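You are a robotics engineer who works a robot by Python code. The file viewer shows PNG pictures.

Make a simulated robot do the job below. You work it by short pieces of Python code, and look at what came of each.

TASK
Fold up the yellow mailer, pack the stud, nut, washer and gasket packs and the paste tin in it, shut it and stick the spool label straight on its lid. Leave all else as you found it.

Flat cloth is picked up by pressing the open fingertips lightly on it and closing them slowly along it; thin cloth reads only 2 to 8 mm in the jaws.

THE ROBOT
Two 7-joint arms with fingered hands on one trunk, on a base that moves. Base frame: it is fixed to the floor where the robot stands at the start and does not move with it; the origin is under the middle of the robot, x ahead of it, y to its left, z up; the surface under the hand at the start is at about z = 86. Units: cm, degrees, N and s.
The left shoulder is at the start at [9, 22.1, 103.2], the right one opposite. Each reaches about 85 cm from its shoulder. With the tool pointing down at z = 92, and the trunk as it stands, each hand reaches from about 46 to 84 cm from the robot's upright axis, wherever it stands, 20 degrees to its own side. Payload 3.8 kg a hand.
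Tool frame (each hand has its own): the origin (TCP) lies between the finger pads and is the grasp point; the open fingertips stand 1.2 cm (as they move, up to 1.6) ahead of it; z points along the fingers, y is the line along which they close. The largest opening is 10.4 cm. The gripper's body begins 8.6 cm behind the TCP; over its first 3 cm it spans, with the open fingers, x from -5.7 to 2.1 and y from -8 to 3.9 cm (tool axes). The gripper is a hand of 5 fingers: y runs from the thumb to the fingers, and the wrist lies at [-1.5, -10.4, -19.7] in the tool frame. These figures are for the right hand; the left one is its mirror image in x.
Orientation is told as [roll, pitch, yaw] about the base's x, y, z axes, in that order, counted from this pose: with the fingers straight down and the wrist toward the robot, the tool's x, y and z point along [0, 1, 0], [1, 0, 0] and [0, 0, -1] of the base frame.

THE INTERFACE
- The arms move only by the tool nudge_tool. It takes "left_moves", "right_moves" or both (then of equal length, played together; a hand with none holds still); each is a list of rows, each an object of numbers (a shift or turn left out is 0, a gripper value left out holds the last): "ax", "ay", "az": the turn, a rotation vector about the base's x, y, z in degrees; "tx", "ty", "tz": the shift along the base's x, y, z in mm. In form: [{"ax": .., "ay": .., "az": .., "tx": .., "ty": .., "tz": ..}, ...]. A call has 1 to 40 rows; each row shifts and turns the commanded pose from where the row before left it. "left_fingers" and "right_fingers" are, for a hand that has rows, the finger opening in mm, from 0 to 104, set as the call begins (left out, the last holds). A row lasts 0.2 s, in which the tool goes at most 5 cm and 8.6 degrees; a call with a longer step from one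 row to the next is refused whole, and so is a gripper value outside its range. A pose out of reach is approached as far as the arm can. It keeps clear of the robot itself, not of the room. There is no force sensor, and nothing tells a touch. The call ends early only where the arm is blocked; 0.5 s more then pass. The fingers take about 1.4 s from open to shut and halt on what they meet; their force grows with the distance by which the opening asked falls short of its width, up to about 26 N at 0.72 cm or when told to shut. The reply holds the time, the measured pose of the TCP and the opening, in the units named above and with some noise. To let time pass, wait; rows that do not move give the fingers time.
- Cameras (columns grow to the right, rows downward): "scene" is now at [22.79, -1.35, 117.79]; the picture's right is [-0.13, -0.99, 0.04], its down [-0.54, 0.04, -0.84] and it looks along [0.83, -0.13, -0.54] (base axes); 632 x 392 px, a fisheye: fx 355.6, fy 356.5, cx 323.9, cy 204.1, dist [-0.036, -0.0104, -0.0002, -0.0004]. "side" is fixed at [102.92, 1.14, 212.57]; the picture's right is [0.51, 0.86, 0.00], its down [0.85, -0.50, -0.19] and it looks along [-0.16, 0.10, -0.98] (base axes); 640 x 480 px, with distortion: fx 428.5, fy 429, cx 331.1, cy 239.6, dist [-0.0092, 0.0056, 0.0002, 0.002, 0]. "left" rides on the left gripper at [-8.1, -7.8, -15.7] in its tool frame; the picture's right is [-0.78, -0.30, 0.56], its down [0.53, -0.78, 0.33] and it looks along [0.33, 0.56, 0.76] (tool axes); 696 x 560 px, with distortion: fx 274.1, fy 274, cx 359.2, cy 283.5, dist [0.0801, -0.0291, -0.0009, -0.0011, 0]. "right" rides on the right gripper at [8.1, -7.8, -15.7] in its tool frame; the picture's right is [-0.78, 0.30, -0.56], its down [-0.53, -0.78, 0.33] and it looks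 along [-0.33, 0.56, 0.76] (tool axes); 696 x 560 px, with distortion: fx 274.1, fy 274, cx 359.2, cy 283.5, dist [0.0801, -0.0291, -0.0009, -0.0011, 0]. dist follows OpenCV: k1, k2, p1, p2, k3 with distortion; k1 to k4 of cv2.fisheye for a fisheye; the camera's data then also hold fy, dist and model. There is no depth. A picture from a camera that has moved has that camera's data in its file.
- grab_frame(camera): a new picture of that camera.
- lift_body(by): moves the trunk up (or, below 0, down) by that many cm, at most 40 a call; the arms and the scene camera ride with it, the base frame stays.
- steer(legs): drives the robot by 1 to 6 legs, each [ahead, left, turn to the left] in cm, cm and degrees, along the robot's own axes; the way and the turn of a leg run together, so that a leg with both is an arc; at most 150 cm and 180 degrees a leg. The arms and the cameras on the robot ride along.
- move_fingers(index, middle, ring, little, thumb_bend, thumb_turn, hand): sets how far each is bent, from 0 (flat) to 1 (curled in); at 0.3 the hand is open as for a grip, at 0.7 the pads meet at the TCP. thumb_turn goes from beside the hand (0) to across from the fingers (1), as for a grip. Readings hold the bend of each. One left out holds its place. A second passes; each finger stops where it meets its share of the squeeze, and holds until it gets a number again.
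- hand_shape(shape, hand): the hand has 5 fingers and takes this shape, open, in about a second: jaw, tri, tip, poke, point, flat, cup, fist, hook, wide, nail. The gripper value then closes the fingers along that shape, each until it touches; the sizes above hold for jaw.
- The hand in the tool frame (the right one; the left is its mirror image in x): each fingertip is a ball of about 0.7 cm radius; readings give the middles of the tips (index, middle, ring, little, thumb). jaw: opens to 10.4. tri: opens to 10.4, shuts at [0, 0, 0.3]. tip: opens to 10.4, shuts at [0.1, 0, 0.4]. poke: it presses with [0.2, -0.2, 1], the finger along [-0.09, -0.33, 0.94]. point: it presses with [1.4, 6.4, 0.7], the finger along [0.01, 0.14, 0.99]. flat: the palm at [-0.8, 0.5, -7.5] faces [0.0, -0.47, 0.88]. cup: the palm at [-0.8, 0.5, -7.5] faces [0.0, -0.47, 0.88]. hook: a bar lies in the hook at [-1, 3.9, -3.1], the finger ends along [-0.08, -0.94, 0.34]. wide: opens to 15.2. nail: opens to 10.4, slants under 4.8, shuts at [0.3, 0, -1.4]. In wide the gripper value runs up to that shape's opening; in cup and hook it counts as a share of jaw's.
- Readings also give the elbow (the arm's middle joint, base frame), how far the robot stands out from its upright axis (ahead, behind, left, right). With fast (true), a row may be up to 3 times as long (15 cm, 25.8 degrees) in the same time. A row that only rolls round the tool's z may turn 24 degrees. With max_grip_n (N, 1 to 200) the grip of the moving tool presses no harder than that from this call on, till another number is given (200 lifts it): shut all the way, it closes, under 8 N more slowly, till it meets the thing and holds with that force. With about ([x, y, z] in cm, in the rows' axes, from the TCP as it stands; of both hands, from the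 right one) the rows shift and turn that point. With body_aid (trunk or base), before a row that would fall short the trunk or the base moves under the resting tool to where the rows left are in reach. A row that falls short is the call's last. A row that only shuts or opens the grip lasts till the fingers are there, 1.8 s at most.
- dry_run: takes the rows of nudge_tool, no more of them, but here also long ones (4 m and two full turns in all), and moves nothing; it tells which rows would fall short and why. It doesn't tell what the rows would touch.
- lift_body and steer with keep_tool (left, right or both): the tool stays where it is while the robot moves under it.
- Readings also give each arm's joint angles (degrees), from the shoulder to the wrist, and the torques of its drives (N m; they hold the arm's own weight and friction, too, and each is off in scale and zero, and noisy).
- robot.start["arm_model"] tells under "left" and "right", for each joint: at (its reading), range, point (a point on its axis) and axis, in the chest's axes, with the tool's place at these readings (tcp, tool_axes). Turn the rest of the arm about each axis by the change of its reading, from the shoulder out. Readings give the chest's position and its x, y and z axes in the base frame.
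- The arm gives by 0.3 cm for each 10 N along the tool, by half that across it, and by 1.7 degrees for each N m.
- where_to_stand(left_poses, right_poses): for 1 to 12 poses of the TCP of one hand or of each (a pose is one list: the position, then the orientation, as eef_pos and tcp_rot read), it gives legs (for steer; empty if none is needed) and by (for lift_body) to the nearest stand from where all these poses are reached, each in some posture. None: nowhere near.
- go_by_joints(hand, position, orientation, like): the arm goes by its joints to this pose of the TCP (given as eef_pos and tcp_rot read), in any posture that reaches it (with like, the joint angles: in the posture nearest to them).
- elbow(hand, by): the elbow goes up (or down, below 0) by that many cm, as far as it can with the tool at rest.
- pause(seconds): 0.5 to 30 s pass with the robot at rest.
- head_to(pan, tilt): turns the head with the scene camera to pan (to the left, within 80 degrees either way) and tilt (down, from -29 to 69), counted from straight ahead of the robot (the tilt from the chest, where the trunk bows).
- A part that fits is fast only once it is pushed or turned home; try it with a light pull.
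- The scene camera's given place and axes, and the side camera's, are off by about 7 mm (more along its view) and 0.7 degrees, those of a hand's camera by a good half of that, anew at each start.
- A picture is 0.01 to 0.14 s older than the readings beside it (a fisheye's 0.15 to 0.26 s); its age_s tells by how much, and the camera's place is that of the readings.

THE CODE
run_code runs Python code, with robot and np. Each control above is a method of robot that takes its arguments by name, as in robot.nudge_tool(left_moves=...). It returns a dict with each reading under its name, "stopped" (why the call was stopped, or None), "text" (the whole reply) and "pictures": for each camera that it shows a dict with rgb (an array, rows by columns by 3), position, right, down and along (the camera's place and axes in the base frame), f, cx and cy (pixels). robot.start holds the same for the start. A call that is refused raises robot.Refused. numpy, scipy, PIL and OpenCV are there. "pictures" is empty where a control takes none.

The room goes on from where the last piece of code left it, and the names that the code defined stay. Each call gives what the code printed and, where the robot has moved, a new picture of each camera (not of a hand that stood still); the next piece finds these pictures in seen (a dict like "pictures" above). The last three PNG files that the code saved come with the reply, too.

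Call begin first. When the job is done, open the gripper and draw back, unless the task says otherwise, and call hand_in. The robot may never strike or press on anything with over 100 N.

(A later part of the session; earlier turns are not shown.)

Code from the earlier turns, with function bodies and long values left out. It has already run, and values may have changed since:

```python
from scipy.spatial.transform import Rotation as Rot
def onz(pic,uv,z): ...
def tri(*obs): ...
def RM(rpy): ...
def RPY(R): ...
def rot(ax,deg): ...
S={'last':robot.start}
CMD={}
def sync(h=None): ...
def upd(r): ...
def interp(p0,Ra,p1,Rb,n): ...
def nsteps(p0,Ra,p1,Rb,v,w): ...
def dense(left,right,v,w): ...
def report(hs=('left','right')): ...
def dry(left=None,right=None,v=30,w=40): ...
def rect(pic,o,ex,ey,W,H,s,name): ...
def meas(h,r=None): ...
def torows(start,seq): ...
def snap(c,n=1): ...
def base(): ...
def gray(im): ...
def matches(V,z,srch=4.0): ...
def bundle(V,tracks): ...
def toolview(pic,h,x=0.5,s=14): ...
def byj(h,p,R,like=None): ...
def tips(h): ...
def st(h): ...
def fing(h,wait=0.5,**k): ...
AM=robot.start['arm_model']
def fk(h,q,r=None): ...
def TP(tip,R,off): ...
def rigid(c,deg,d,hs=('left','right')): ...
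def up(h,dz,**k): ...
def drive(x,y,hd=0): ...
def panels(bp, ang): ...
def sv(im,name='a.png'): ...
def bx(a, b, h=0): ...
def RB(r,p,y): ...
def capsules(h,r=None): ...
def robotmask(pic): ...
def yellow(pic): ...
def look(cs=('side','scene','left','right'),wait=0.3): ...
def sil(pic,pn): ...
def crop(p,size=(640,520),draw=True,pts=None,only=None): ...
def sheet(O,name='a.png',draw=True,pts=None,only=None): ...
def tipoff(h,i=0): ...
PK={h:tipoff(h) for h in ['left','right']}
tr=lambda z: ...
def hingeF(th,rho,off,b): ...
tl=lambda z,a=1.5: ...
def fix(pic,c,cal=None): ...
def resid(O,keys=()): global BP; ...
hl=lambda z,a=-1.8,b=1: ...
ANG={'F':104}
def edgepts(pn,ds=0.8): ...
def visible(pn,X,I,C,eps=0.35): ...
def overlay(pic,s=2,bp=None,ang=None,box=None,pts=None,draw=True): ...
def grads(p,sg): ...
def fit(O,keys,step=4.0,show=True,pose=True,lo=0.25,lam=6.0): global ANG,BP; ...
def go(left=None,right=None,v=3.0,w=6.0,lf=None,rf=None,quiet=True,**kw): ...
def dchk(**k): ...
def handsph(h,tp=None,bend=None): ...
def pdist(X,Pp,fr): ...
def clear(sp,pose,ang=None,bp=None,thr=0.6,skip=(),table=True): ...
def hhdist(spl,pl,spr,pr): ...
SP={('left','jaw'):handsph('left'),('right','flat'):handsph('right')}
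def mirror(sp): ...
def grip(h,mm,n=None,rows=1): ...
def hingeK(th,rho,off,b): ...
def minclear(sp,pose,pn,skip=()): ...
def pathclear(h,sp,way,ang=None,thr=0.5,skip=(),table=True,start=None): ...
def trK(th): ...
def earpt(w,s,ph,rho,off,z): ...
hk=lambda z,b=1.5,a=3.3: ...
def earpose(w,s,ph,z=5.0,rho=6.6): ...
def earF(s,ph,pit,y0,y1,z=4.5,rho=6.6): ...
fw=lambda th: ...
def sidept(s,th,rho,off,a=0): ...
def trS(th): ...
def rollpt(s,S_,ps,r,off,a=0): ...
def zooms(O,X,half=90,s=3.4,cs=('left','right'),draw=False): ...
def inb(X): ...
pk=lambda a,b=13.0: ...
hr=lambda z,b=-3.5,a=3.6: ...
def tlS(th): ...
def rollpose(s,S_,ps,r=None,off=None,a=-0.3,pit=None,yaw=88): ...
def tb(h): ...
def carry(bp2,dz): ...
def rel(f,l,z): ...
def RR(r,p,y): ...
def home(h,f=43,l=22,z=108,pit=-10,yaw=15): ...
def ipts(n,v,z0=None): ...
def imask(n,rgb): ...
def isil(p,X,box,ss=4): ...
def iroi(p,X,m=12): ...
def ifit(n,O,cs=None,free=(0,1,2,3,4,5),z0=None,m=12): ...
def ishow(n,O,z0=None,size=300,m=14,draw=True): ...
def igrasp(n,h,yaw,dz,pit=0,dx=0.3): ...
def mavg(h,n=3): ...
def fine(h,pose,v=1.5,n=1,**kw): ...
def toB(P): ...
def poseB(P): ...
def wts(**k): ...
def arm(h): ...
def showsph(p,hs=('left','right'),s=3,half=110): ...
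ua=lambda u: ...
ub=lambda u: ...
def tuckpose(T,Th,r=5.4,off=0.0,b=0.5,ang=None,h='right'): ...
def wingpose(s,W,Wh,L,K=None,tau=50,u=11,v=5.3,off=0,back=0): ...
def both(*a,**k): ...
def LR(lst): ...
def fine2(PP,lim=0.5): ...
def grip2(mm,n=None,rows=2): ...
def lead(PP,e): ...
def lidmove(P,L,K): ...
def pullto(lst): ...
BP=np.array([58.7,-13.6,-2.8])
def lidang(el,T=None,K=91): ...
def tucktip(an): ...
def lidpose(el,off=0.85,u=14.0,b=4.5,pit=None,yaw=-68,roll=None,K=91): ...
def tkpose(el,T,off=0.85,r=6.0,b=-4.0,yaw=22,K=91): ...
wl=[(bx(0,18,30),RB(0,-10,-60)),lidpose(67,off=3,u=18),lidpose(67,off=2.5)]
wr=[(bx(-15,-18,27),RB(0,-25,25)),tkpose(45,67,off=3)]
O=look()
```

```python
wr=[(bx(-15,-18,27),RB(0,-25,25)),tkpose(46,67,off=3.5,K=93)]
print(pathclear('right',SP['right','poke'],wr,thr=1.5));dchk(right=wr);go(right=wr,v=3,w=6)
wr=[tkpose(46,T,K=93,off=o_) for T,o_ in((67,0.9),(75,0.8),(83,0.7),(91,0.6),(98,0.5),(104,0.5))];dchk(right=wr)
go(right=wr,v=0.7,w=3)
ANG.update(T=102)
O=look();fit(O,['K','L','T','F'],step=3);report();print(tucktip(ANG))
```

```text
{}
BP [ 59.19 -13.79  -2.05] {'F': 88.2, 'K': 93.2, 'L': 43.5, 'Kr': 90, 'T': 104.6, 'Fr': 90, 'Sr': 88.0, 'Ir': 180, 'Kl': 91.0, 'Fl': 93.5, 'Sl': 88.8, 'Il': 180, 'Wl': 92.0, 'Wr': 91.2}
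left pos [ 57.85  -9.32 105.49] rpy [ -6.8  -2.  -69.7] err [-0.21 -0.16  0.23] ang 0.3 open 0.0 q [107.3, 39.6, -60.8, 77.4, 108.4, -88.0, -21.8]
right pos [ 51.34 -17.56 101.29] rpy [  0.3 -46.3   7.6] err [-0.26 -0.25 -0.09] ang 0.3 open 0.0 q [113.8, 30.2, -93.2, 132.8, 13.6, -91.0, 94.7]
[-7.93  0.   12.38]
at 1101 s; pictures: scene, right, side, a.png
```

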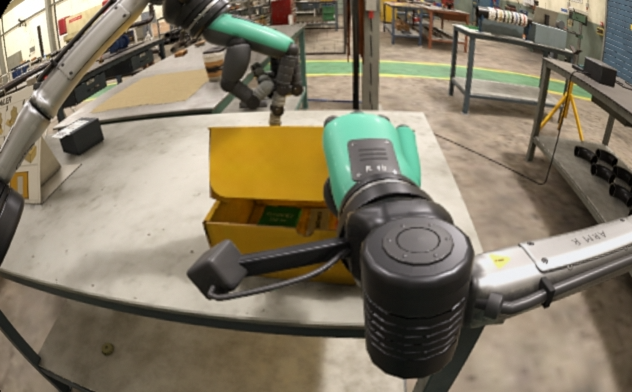

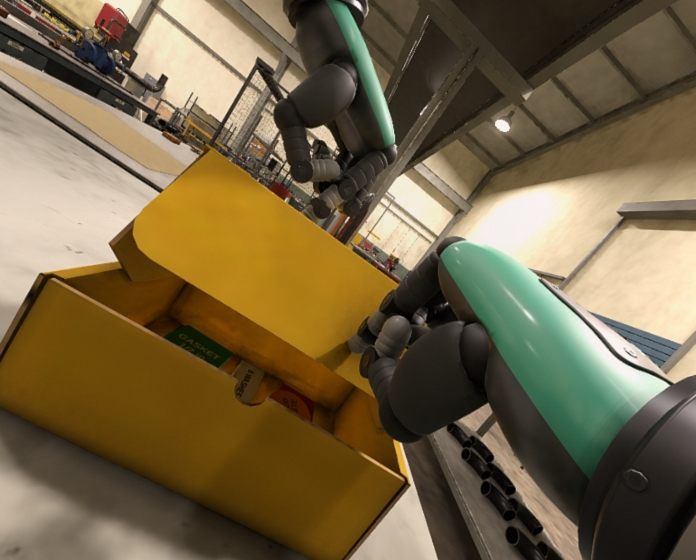

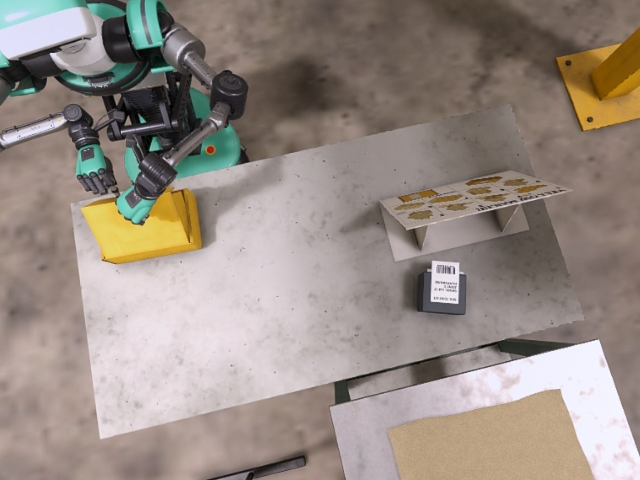

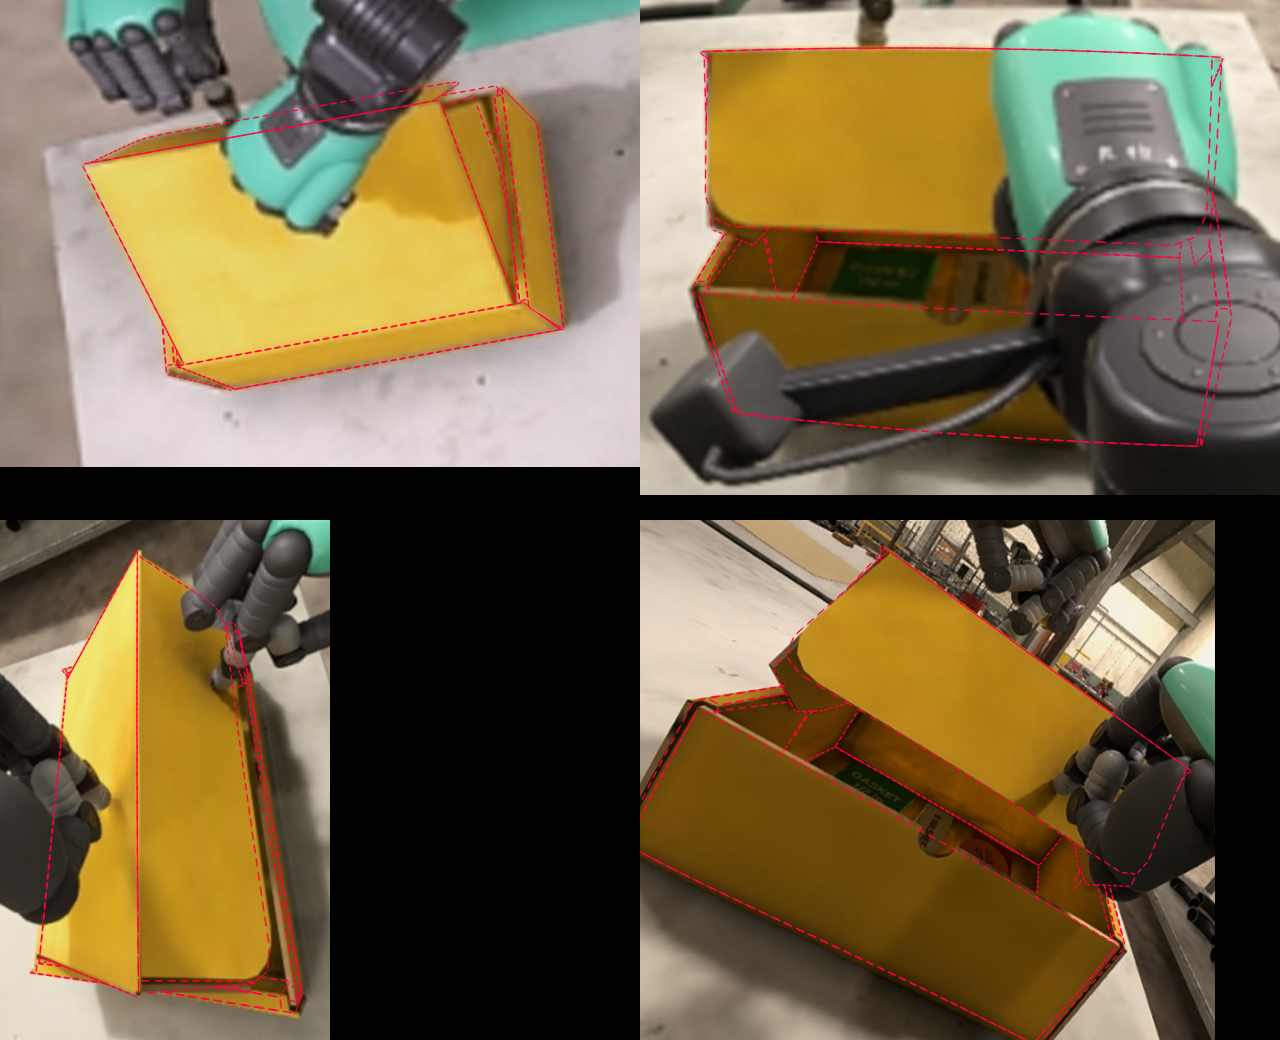

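```python
print('cam',inb(O['left']['position']).round(1))
seq=[(43,105),(40,107),(37.5,108.5),(35,110)]
wl=[lidpose(e,K=93,off=0.75) for e,T in seq];wr=[tkpose(e,T,K=93,off=0.5) for e,T in seq]
dchk(left=wl,right=wr);go(left=wl,right=wr,v=0.5,w=2)
ANG.update(L=180-35-93,T=110,F=90.5)
O=look();fit(O,['K','L','T','F'],step=2,show=False);report();print(tucktip(ANG), 'wall top a',-8.25+8.71*np.sin(np.radians(ANG['F']-90)))
sv(np.hstack([zooms(O,bx(-8,5,9),half=90,s=3.5,cs=('left',),draw=d) for d in(False,True)]),'a.png')
sv(np.hstack([zooms(O,bx(-8,7,9),half=130,s=2.4,cs=('right',),draw=d) for d in(False,True)]),'b.png')
```

```text
cam [-10.4   9.7  35.9]
BP [ 59.3  -13.67  -2.2 ] {'F': 90.8, 'K': 93.2, 'L': 51.8, 'Kr': 90, 'T': 110.2, 'Fr': 90, 'Sr': 88.0, 'Ir': 180, 'Kl': 91.0, 'Fl': 93.5, 'Sl': 88.8, 'Il': 180, 'Wl': 92.0, 'Wr': 91.2}
left pos [ 56.14  -9.28 103.56] rpy [ -4.8  -3.1 -69.8] err [-0.14 -0.19  0.16] ang 0.1 open 0.0 q [103.8, 44.8, -59.8, 86.8, 107.5, -84.0, -20.0]
right pos [ 51.09 -17.64  98.15] rpy [  0.1 -54.5   7.9] err [-0.19 -0.31  0.02] ang 0.1 open 0.0 q [110.2, 28.8, -103.0, 134.0, -4.3, -94.6, 100.8]
[-7.57  0.    9.85] wall top a -8.13598962257359
at 1103 s; pictures: scene, right, left, side, a.png, b.png
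```

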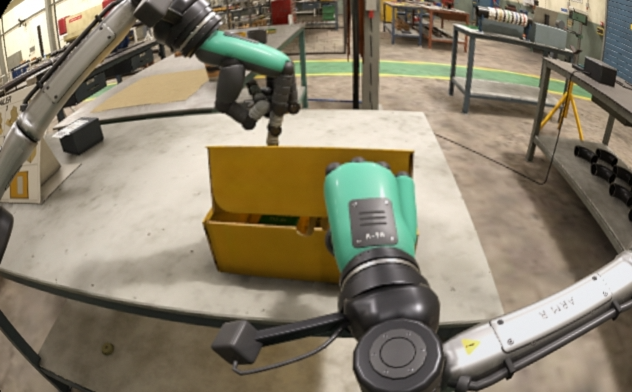

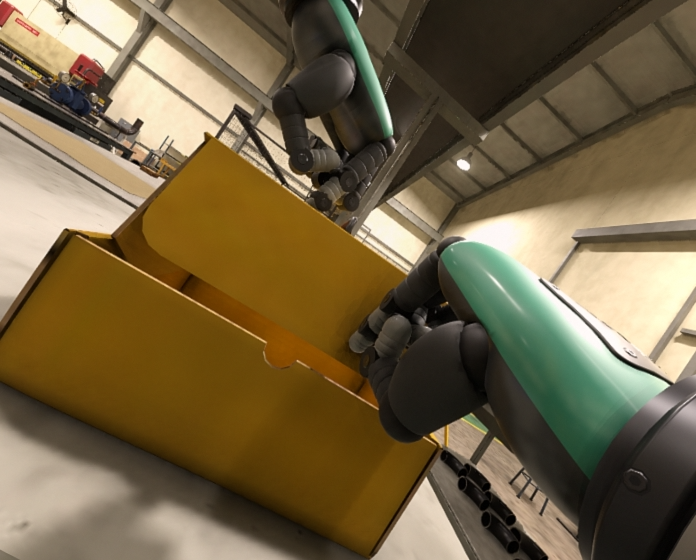

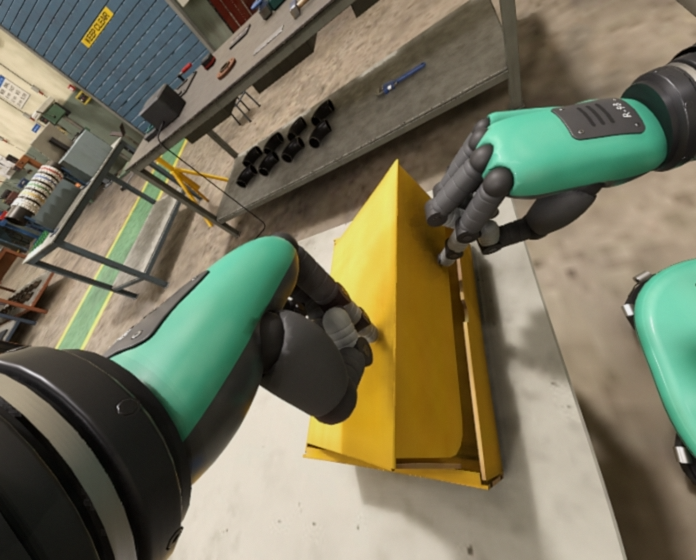

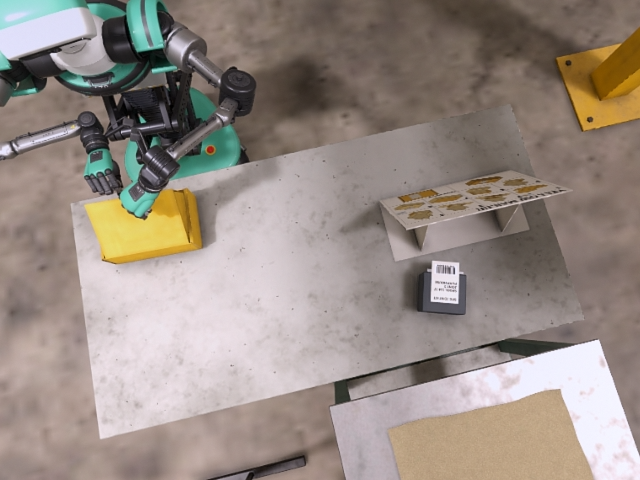

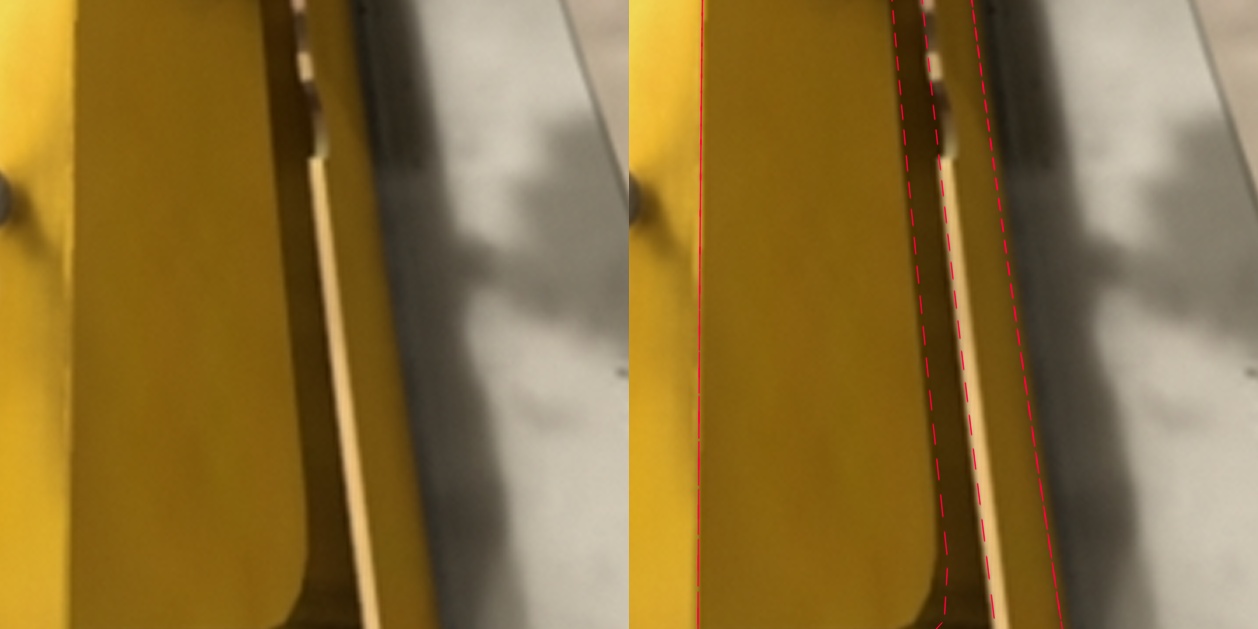

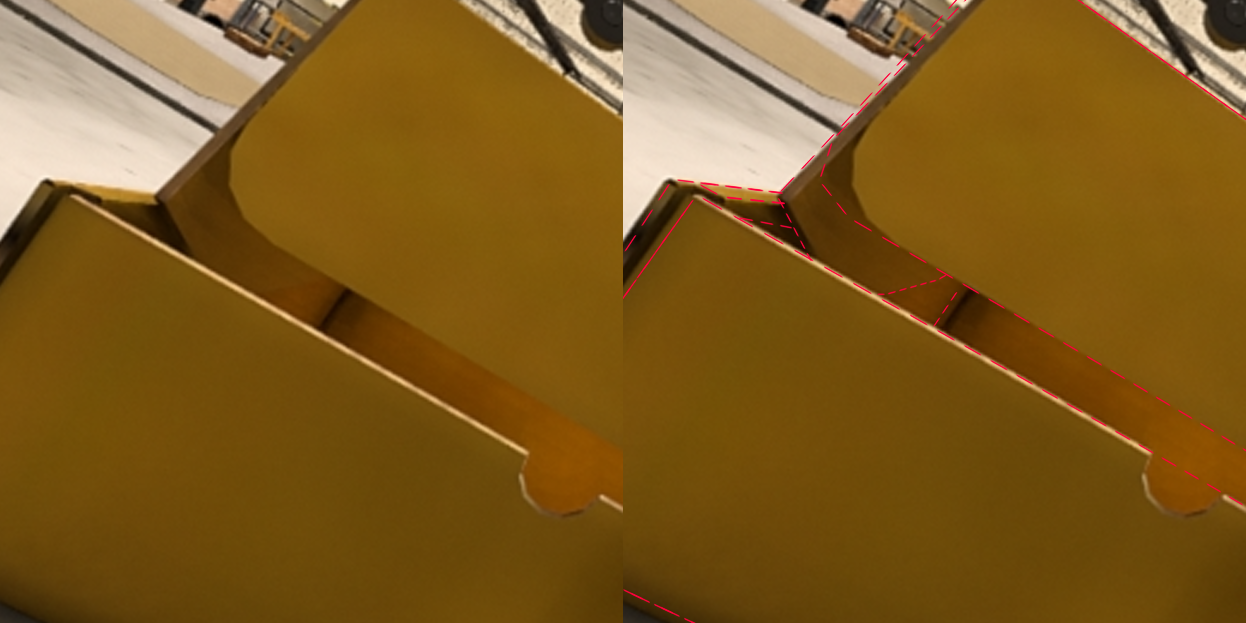

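```python
seq=[(32.5,110,6.0),(30,109.5,5.8),(27,109,5.2),(24,108,4.4)]
wl=[lidpose(e,K=93,off=0.75) for e,T,r_ in seq];wr=[tkpose(e,T,K=93,off=0.55,r=r_) for e,T,r_ in seq]
print([inb(P[0]+P[1]@PK['right']).round(2) for P in wr])
dchk(left=wl,right=wr);go(left=wl,right=wr,v=0.5,w=2)
p,R=CMD['right'];Qb=rot([0,0,1],BP[2])
wr=[(p+Qb@np.array([-1.5,0,0.3]),R)];go(right=wr,v=0.4)
ANG.update(L=180-24-93,T=105,F=88)
O=look();fit(O,['K','L','T','F'],step=2);report();print(tucktip(ANG))
```

```text
[array([-7.69, -3.5 , 11.4 ]), array([-7.82, -3.5 , 10.94]), array([-7.89, -3.5 , 10.72]), array([-8.  , -3.5 , 10.71])]
BP [ 59.37 -13.75  -2.05] {'F': 88.0, 'K': 93.2, 'L': 62.0, 'Kr': 90, 'T': 111.2, 'Fr': 90, 'Sr': 88.0, 'Ir': 180, 'Kl': 91.0, 'Fl': 93.5, 'Sl': 88.8, 'Il': 180, 'Wl': 92.0, 'Wr': 91.2}
left pos [ 54.87  -9.17 101.41] rpy [ -3.1  -3.8 -70.3] err [-0.09 -0.25  0.27] ang 0.4 open 0.0 q [100.2, 48.9, -59.2, 94.1, 106.4, -80.4, -19.7]
right pos [ 49.37 -17.54  97.08] rpy [ -0.2 -56.7   8. ] err [-0.01 -0.42  0.02] ang 0.3 open 0.0 q [108.0, 27.4, -105.5, 135.9, -10.1, -98.9, 101.3]
[-7.44 -0.    7.08]
at 1108 s; pictures: scene, right, left, side, a.png
```

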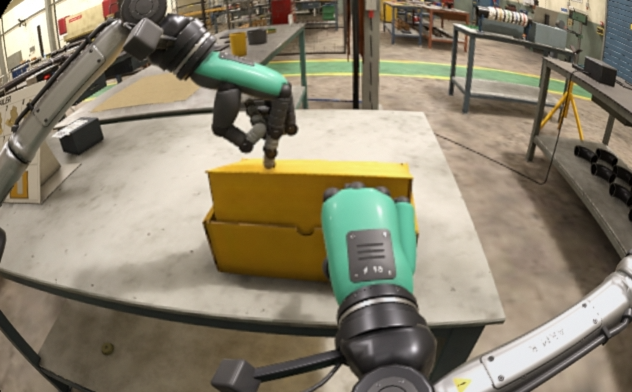

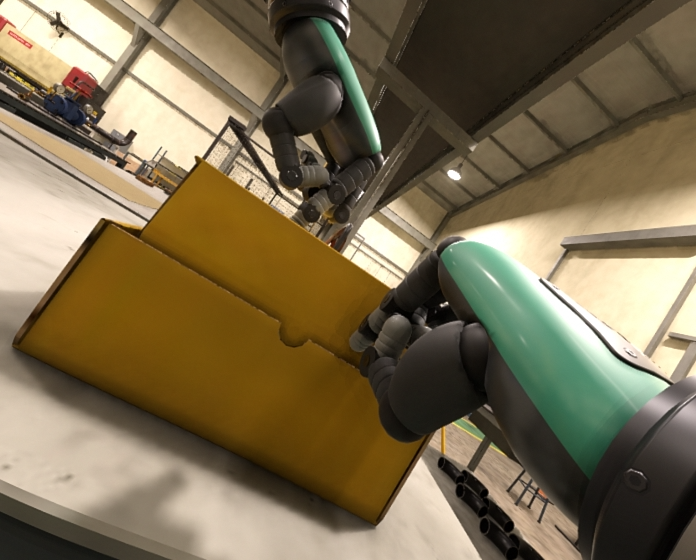

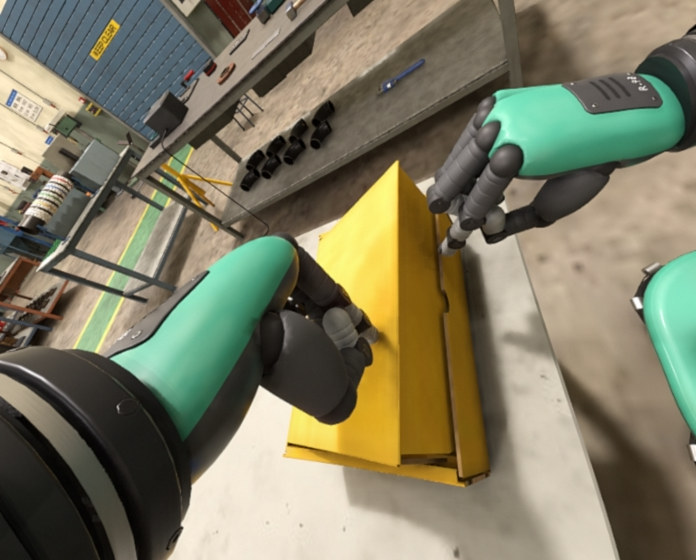

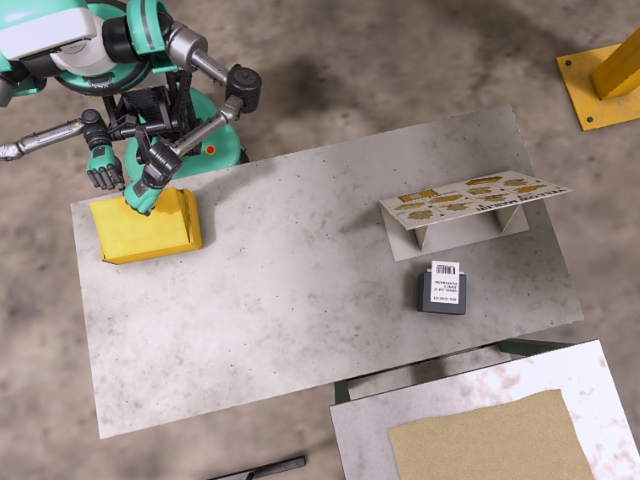

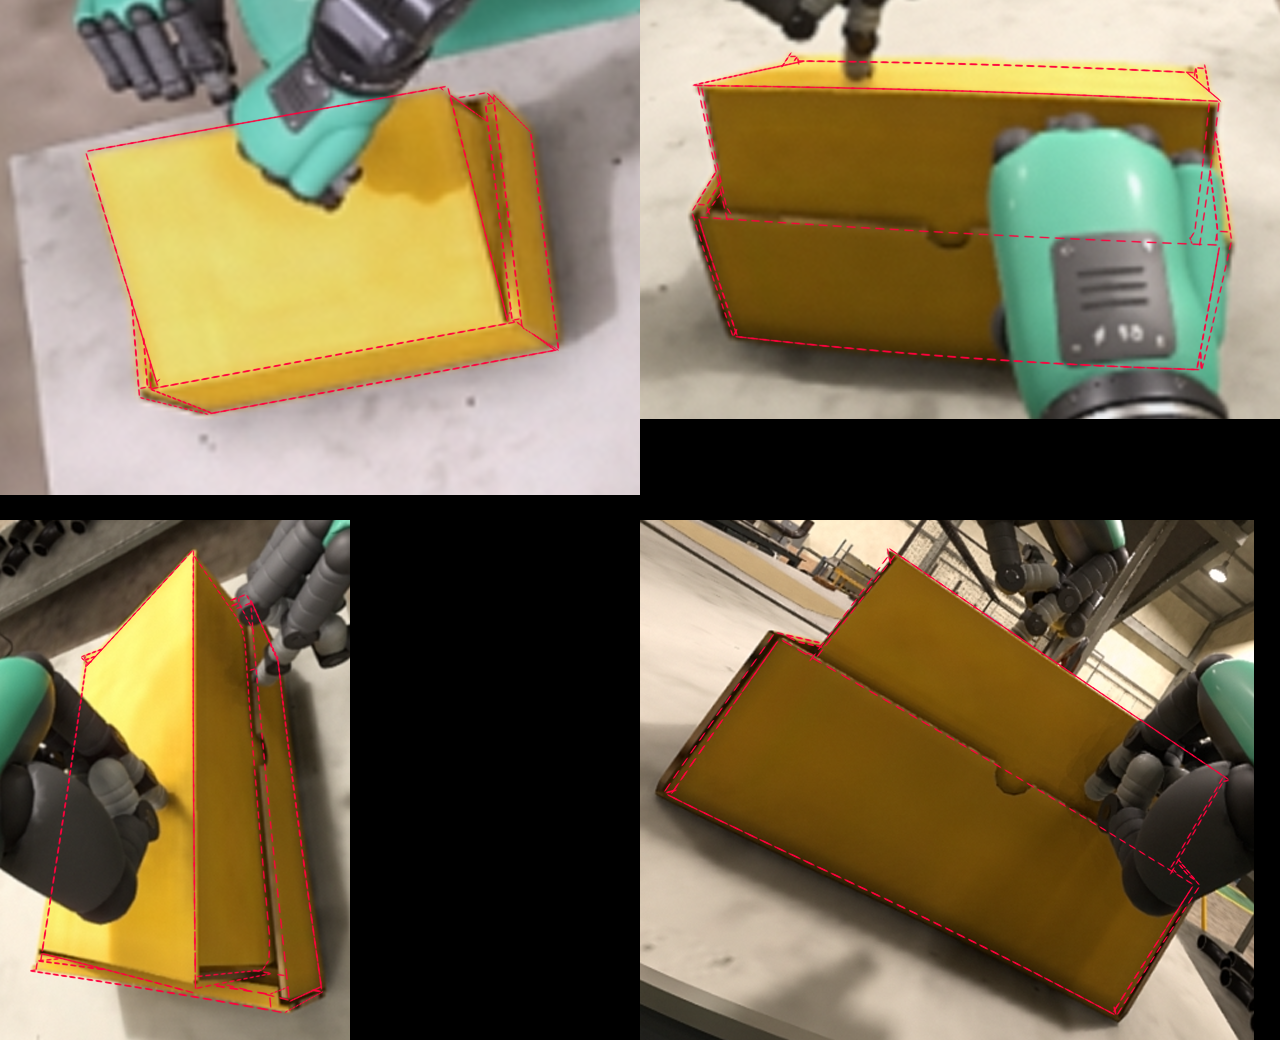

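```python
p,R=CMD['right']
wr=[(p+Qb@np.array([-1.5,-3,3]),RB(0,-48,15)),(bx(-12,-22,14),RB(0,-38,35)),(bx(-3,-30,13),RB(0,-38,55))]
print(pathclear('right',SP['right','poke'],wr,thr=1.5));dchk(right=wr);go(right=wr,v=2.5,w=6)
wl=[lidpose(e,K=K_,off=0.75) for e,K_ in((20,93),(16,92.5),(12,92),(8,91.5),(4,91))];dchk(left=wl);go(left=wl,v=0.5,w=2)
ANG.update(K=91,L=84,T=94,F=89)
O=look();fit(O,['K','L','F'],step=2);report(['left'])
```

```text
{}
Traceback (most recent call last):
  File "code155", line 3, in <module>
    print(pathclear('right',SP['right','poke'],wr,thr=1.5));dchk(right=wr);go(right=wr,v=2.5,w=6)
                                                            ~~~~^^^^^^^^^^
  File "code39", line 6, in dchk
    if 'every row' not in t: raise RuntimeError(t)
                             ^^^^^^^^^^^^^^^^^^^^^
RuntimeError: right hand would fall short: row 1, 2, 3 (row 1: joint 4 at its end (1 is at the shoulder); short by 0.5 cm and 1.0 degrees; another posture of the arm reaches the last pose; with body_aid the robot looks for a place from which the rows are in reach)
at 1108 s; pictures: scene, side
```

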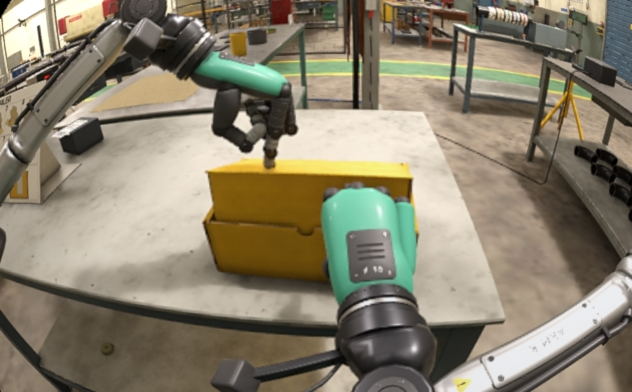

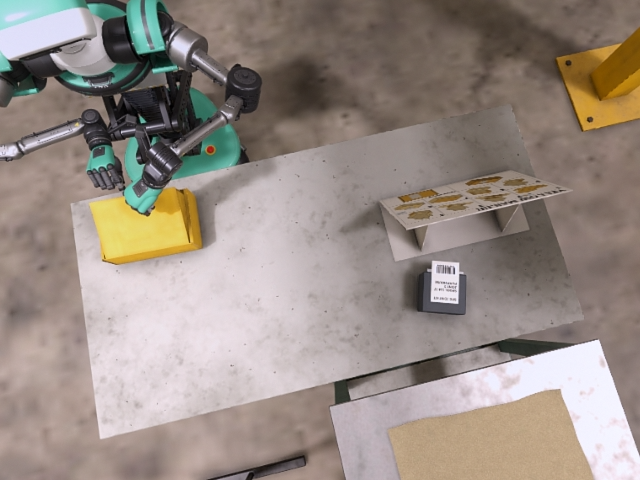

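```python
p,R=CMD['right']
wr=[(p+Qb@np.array([-2.5,0,1.5]),RB(0,-40,10)),(bx(-14,-6,14),RB(0,-20,20)),(bx(-11,-20,16),RB(0,-18,40)),(bx(-2,-30,14),RB(0,-32,58))]
print(pathclear('right',SP['right','poke'],wr,thr=1.5),[hhdist(SP['left','poke'],meas('left'),SP['right','poke'],w_) for w_ in wr]);dchk(right=wr);go(right=wr,v=2.5,w=6)
wl=[lidpose(e,K=K_,off=0.75) for e,K_ in((20,93),(16,92.5),(12,92),(8,91.5),(4,91))];dchk(left=wl);go(left=wl,v=0.5,w=2)
ANG.update(K=91,L=84,T=94,F=89)
O=look();fit(O,['K','L','F'],step=2);report(['left'])
```

```text
{} [7.4, 8.5, 18.5, 28.3]
BP [ 59.19 -13.68  -1.6 ] {'F': 91, 'K': 90.8, 'L': 85.5, 'Kr': 90, 'T': 94, 'Fr': 90, 'Sr': 88.0, 'Ir': 180, 'Kl': 91.0, 'Fl': 93.5, 'Sl': 88.8, 'Il': 180, 'Wl': 92.0, 'Wr': 91.2}
left pos [53.76 -8.95 96.75] rpy [ -0.5  -4.5 -70.4] err [-0.11  0.01  0.25] ang 0.5 open 0.0 q [94.7, 54.3, -60.7, 102.7, 103.5, -73.0, -20.2]
at 1115 s; pictures: scene, right, left, side, a.png
```

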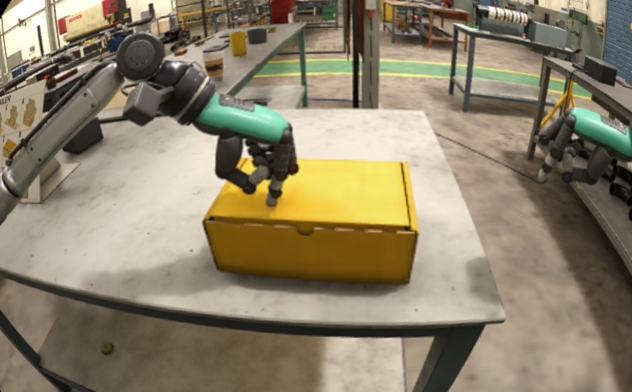

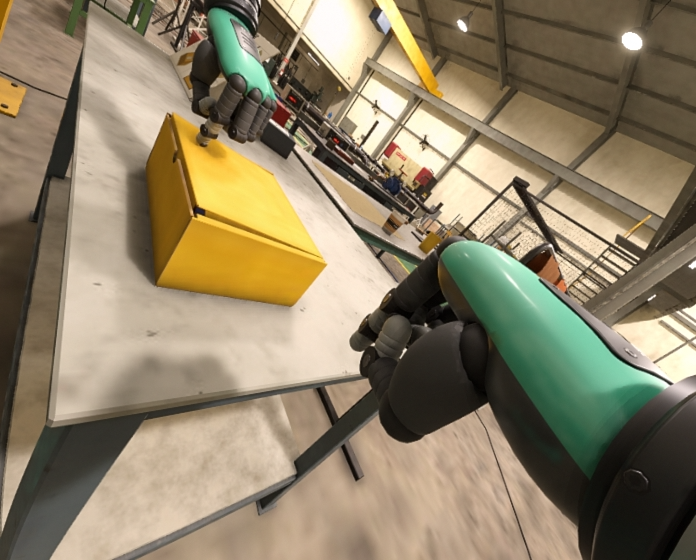

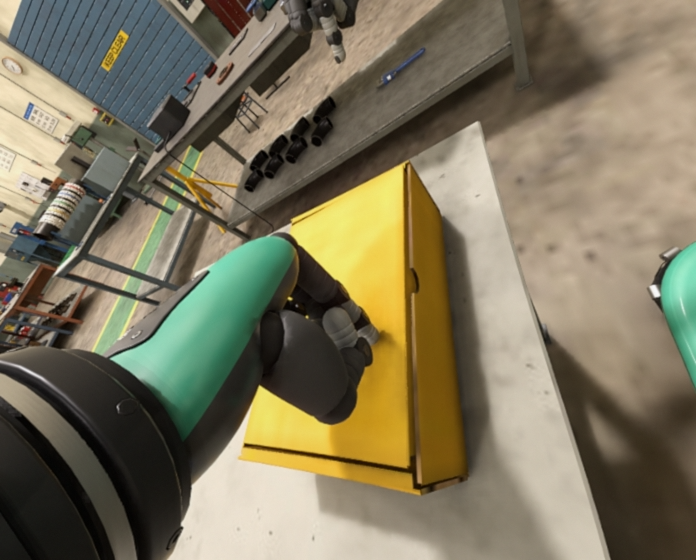

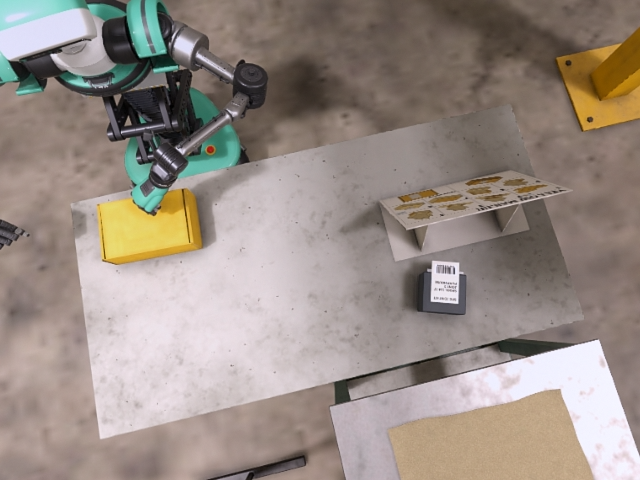

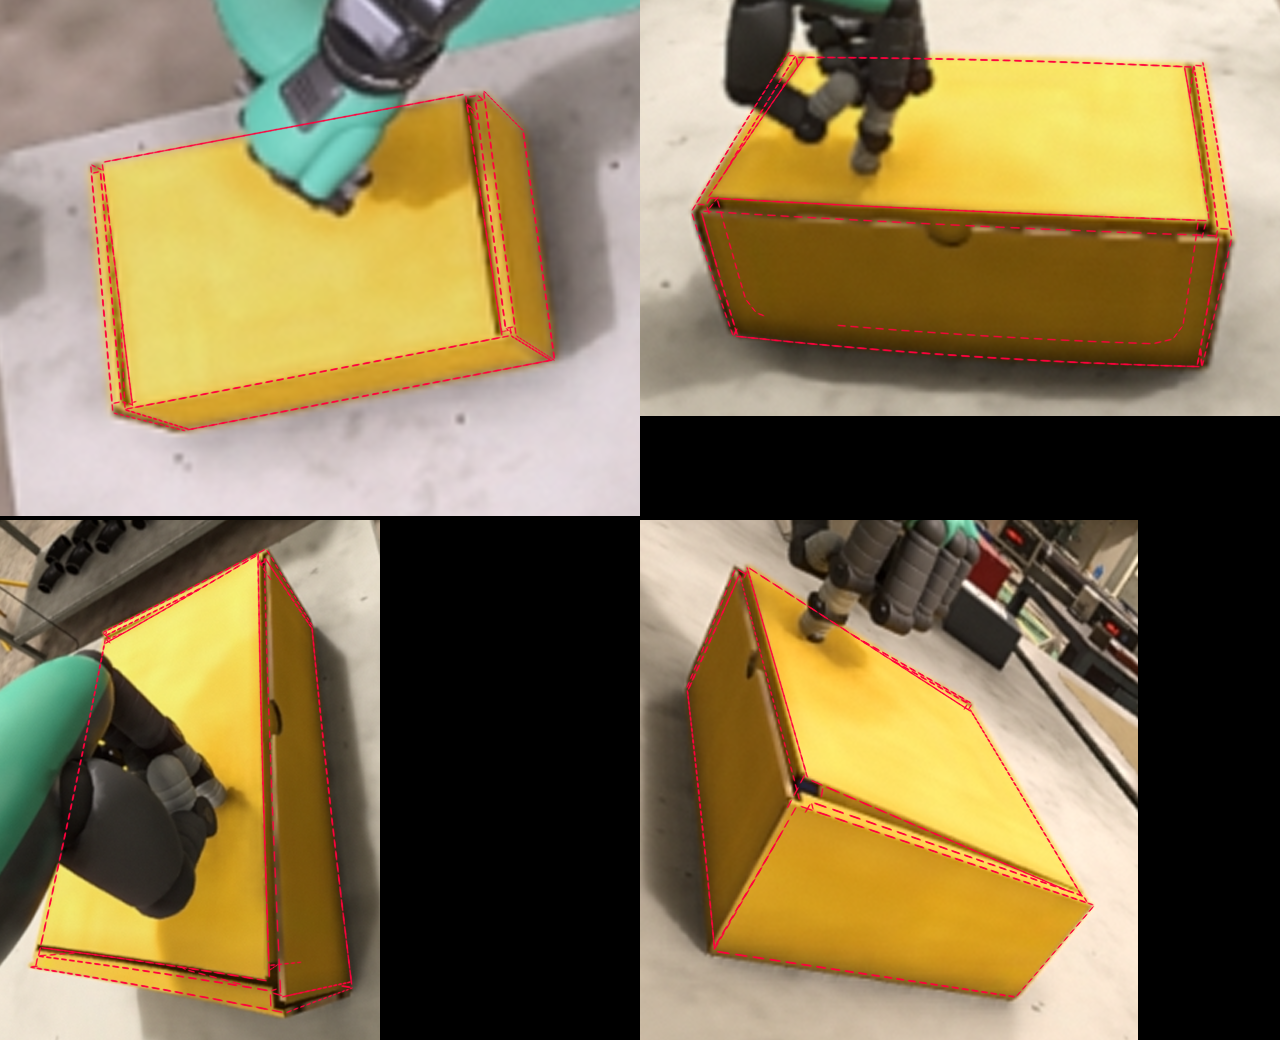

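```python
p,R=CMD['left']
for dz in (0.6,1.1,1.5,1.9):
    go(left=(p-[0,0,dz],R),v=0.3);m=mavg('left',2);print(dz,(m-CMD['left'][0]).round(2),inb(m+meas('left')[1]@PK['left']).round(2))
ANG.update(L=90,T=90)
O=look();fit(O,['K','L','F'],step=1,show=False);s1=crop(O['right'],draw=False)
go(left=(p+[0,0,1.5],R),v=0.3);go(left=(p+[0,0,5],R),v=1.5)
upd(robot.pause(seconds=3))
O=look();fit(O,['K','L','F'],step=2,show=False);sheet(O,draw=False);sv(np.hstack([s1,crop(O['right'],draw=False)]),'b.png')
```

```text
0.6 [-0.08 -0.04  0.27] [-5.66  4.43  9.84]
1.1 [-0.21 -0.18  0.29] [-5.79  4.29  9.36]
left pos [53.69 -9.19 95.64] rpy [ -0.5  -4.7 -70.5] err [-0.18 -0.23  0.64] ang 0.5 open 0.0 q [93.2, 54.9, -60.8, 103.6, 102.8, -71.5, -20.6]
1.5 [-0.06 -0.25  0.5 ] [-5.64  4.23  9.17]
left pos [53.79 -9.22 95.49] rpy [ -0.3  -5.  -70.4] err [-0.08 -0.26  0.89] ang 0.5 open 0.0 q [92.8, 54.9, -60.8, 103.7, 102.7, -71.1, -20.7]
1.9 [-0.16 -0.14  0.88] [-5.74  4.33  9.15]
BP [ 59.11 -13.68  -1.6 ] {'F': 90.8, 'K': 91.0, 'L': 89.5, 'Kr': 90, 'T': 90, 'Fr': 90, 'Sr': 88.0, 'Ir': 180, 'Kl': 91.0, 'Fl': 93.5, 'Sl': 88.8, 'Il': 180, 'Wl': 92.0, 'Wr': 91.2}
BP [ 59.07 -13.68  -1.6 ] {'F': 90.8, 'K': 91.0, 'L': 89.5, 'Kr': 90, 'T': 90, 'Fr': 90, 'Sr': 88.0, 'Ir': 180, 'Kl': 91.0, 'Fl': 93.5, 'Sl': 88.8, 'Il': 180, 'Wl': 92.0, 'Wr': 91.2}
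at 1130 s; pictures: scene, left, side, a.png, b.png
```

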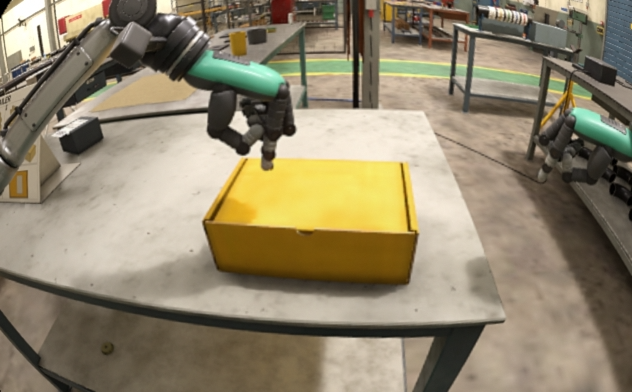

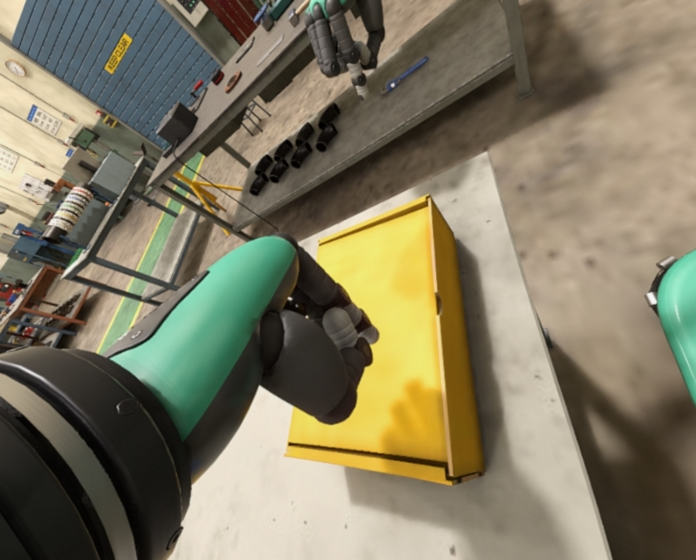

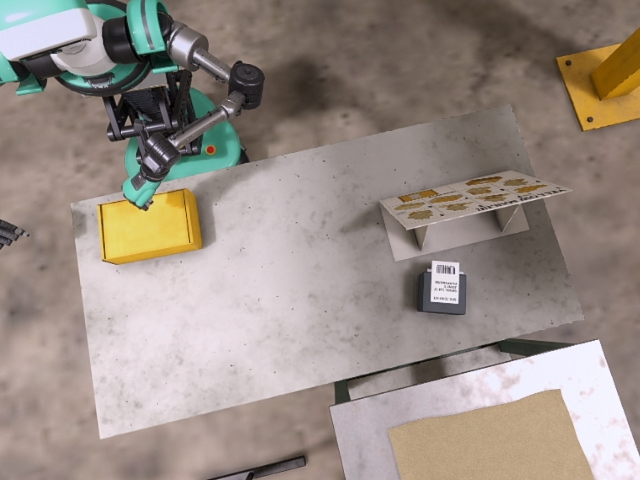

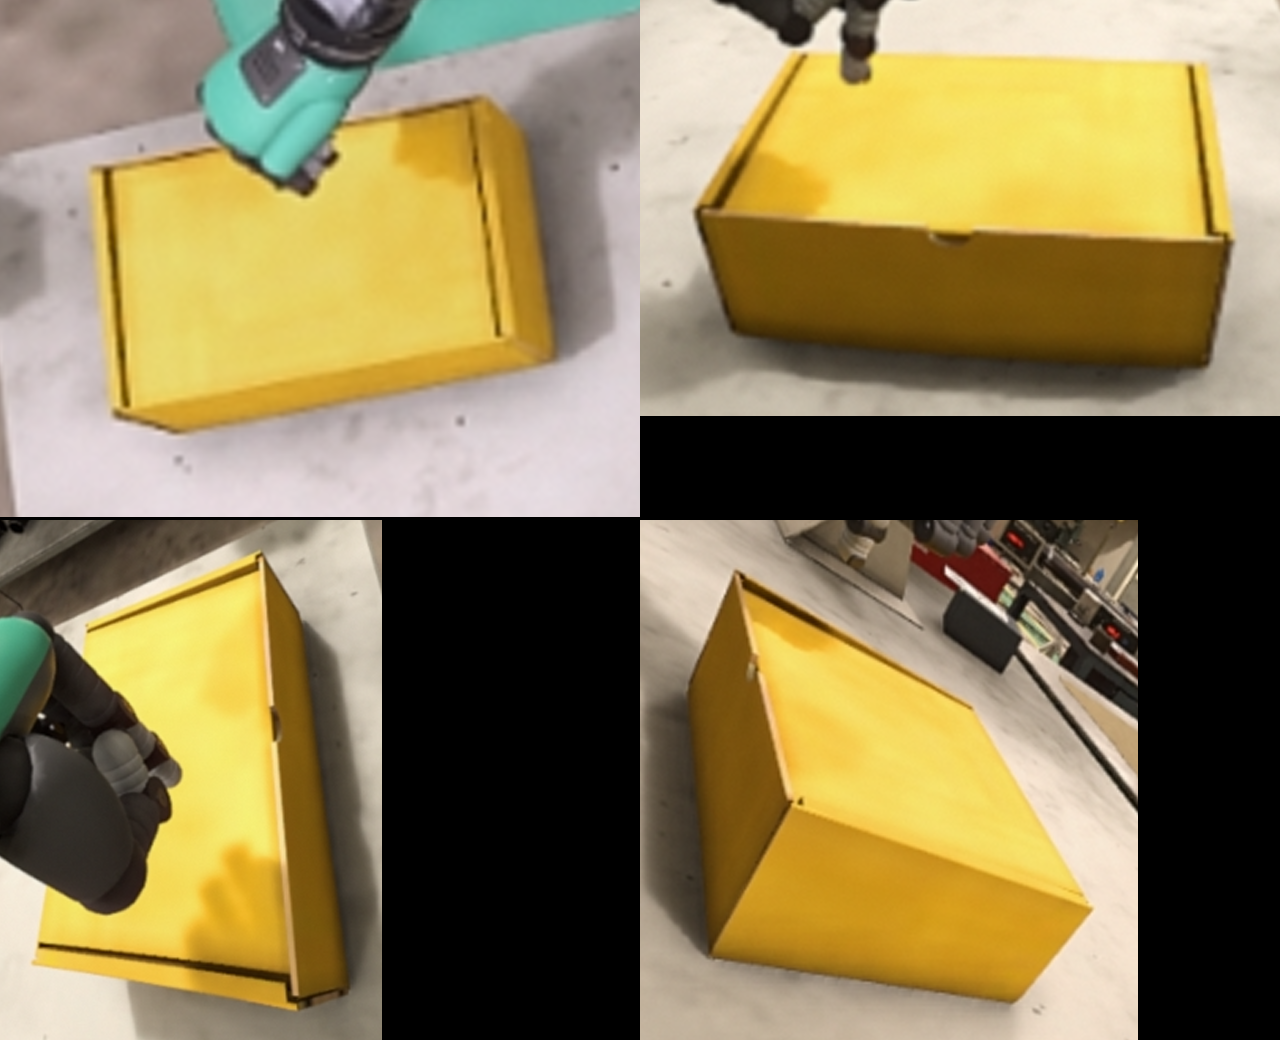

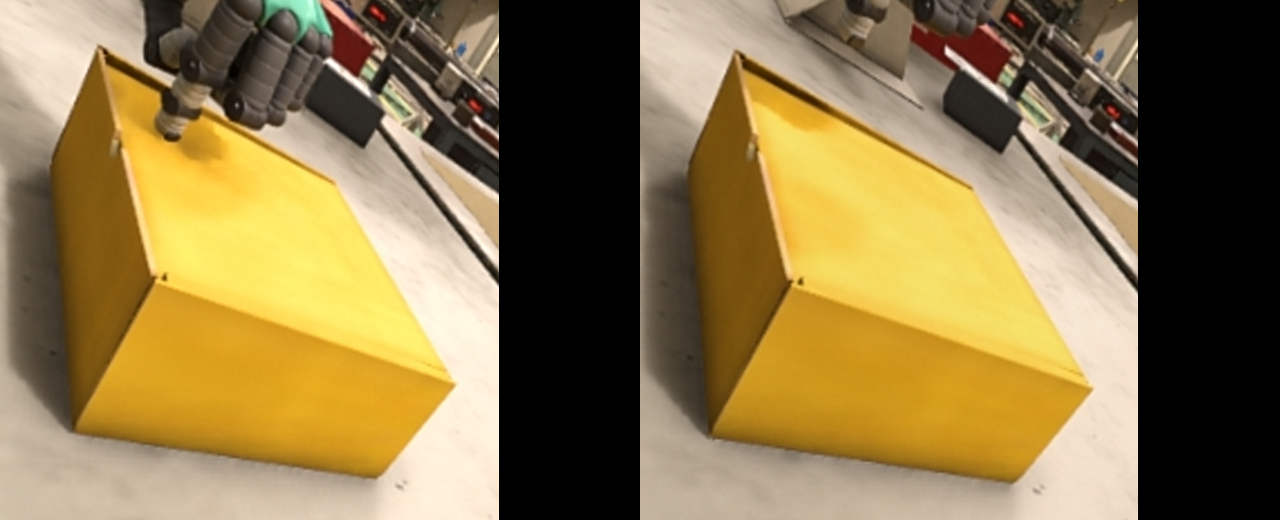

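```python
from scipy.optimize import least_squares
def ik(h,P,bpose=None,q0=None,n=25,dz=0,seed=0):
    r=dict(S['last']);b=base()
    if bpose is not None:
        Q=rot([0,0,1],b[2]-bpose[2]);P=(Q@(P[0]-[bpose[0],bpose[1],dz])+[b[0],b[1],0],Q@P[1])
    rg=np.array(AM[h]['range']);rs=np.random.RandomState(seed);out=[]
    def f(q):
        p,R,_,_=fk(h,q);return np.r_[p-P[0],Rot.from_matrix(R@P[1].T).as_rotvec()*20,0.02*((q-rg.mean(1))/(np.ptp(rg,axis=1)/2))**3]
    for i in range(n):
        s=least_squares(f,np.clip(q0,rg[:,0]+1,rg[:,1]-1) if(q0 is not None and i==0) else rs.uniform(rg[:,0]*.8+rg[:,1]*.2,rg[:,0]*.2+rg[:,1]*.8),bounds=rg.T,max_nfev=60)
        if np.linalg.norm(s.fun[:6])<0.1 and not any(np.abs(s.x-o[0]).max()<25 for o in out):
            pts=fk(h,s.x)[2];e=pts[3]
            if bpose is not None: e=Q.T@(e-[b[0],b[1],0])+[bpose[0],bpose[1],dz]
            out.append((s.x,np.minimum(s.x-rg[:,0],rg[:,1]-s.x).min(),e))
    return sorted(out,key=lambda o:-o[1])
def palmup(hd,dn=0):
    t=np.radians(dn);f=rot([0,0,1],hd)[:,0];z=f*np.cos(t)-np.array([0,0,np.sin(t)]);y=-f*np.sin(t)-np.array([0,0,np.cos(t)])
    return np.c_[np.cross(y,z),y,z]
for bp_ in [(82,143,-90),(75,140,-65),(68,138,-45),(100,143,-90)]:
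    for o in ik('left',(np.array([90,68.5,93.4]),palmup(-97)),bp_,n=12)[:3]: print(bp_,o[0].round(0),round(o[1]),o[2].round(0))
for bp_ in [(5,-12,0),(5,-25,0)]:
    for o in ik('left',(bx(-4.6,0.8,10.5),palmup(-80,35)),bp_,n=12)[:3]: print(bp_,o[0].round(0),round(o[1]),o[2].round(0))
```

```text
(82, 143, -90) [  87.   29.  -69.   88.   33.  -66. -127.] 45 [116. 109.  98.]
(82, 143, -90) [ 103.   31.  -90.   88. -137.   58.   64.] 27 [117. 109. 105.]
(82, 143, -90) [ 54. -21.  -2.  88. 164.  75.  -3.] 0 [ 94. 116.  86.]
(75, 140, -65) [  97.    3.  -82.   69. -133.   51.   43.] 26 [109. 115. 102.]
(75, 140, -65) [  97.    3.  -81.   69.   46.  -52. -137.] 26 [109. 115. 102.]
(68, 138, -45) [ 103.  -21.  -91.   42.   74.  -37. -161.] 2 [ 98. 120. 105.]
(68, 138, -45) [ 103.  -21.  -91.   42. -106.   37.   19.] 2 [ 98. 120. 105.]
(100, 143, -90) [ 107.   -1.  -97.   61. -134.   60.   71.] 22 [118. 106. 106.]
(100, 143, -90) [  91.   -3.  -71.   61.   24.  -68. -122.] 20 [118. 107.  99.]
(100, 143, -90) [ 68. -23. -27.  61. 164.  70.  30.] 0 [110. 113.  92.]
(5, -12, 0) [106.  37. -73. 106. -81.  89. -10.] 26 [ 38.  25. 107.]
(5, -12, 0) [ 159.   25. -135.  106.  146.  -53.  147.] 11 [ 30.  20. 126.]
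(5, -12, 0) [-41. 144.  69. 106. -58.  66. -18.] 3 [ 34.  25. 119.]
(5, -25, 0) [116.  60. -85. 111. -71.  86. -26.] 29 [ 30.  21. 109.]
(5, -25, 0) [-23. 128.  47. 111. -51.  67. -37.] 19 [ 27.  19. 120.]
(5, -25, 0) [-20. 130.  43. 111. 132. -65. 141.] 17 [ 26.  18. 121.]
at 1130 s; pictures: none, as the robot has not moved
```

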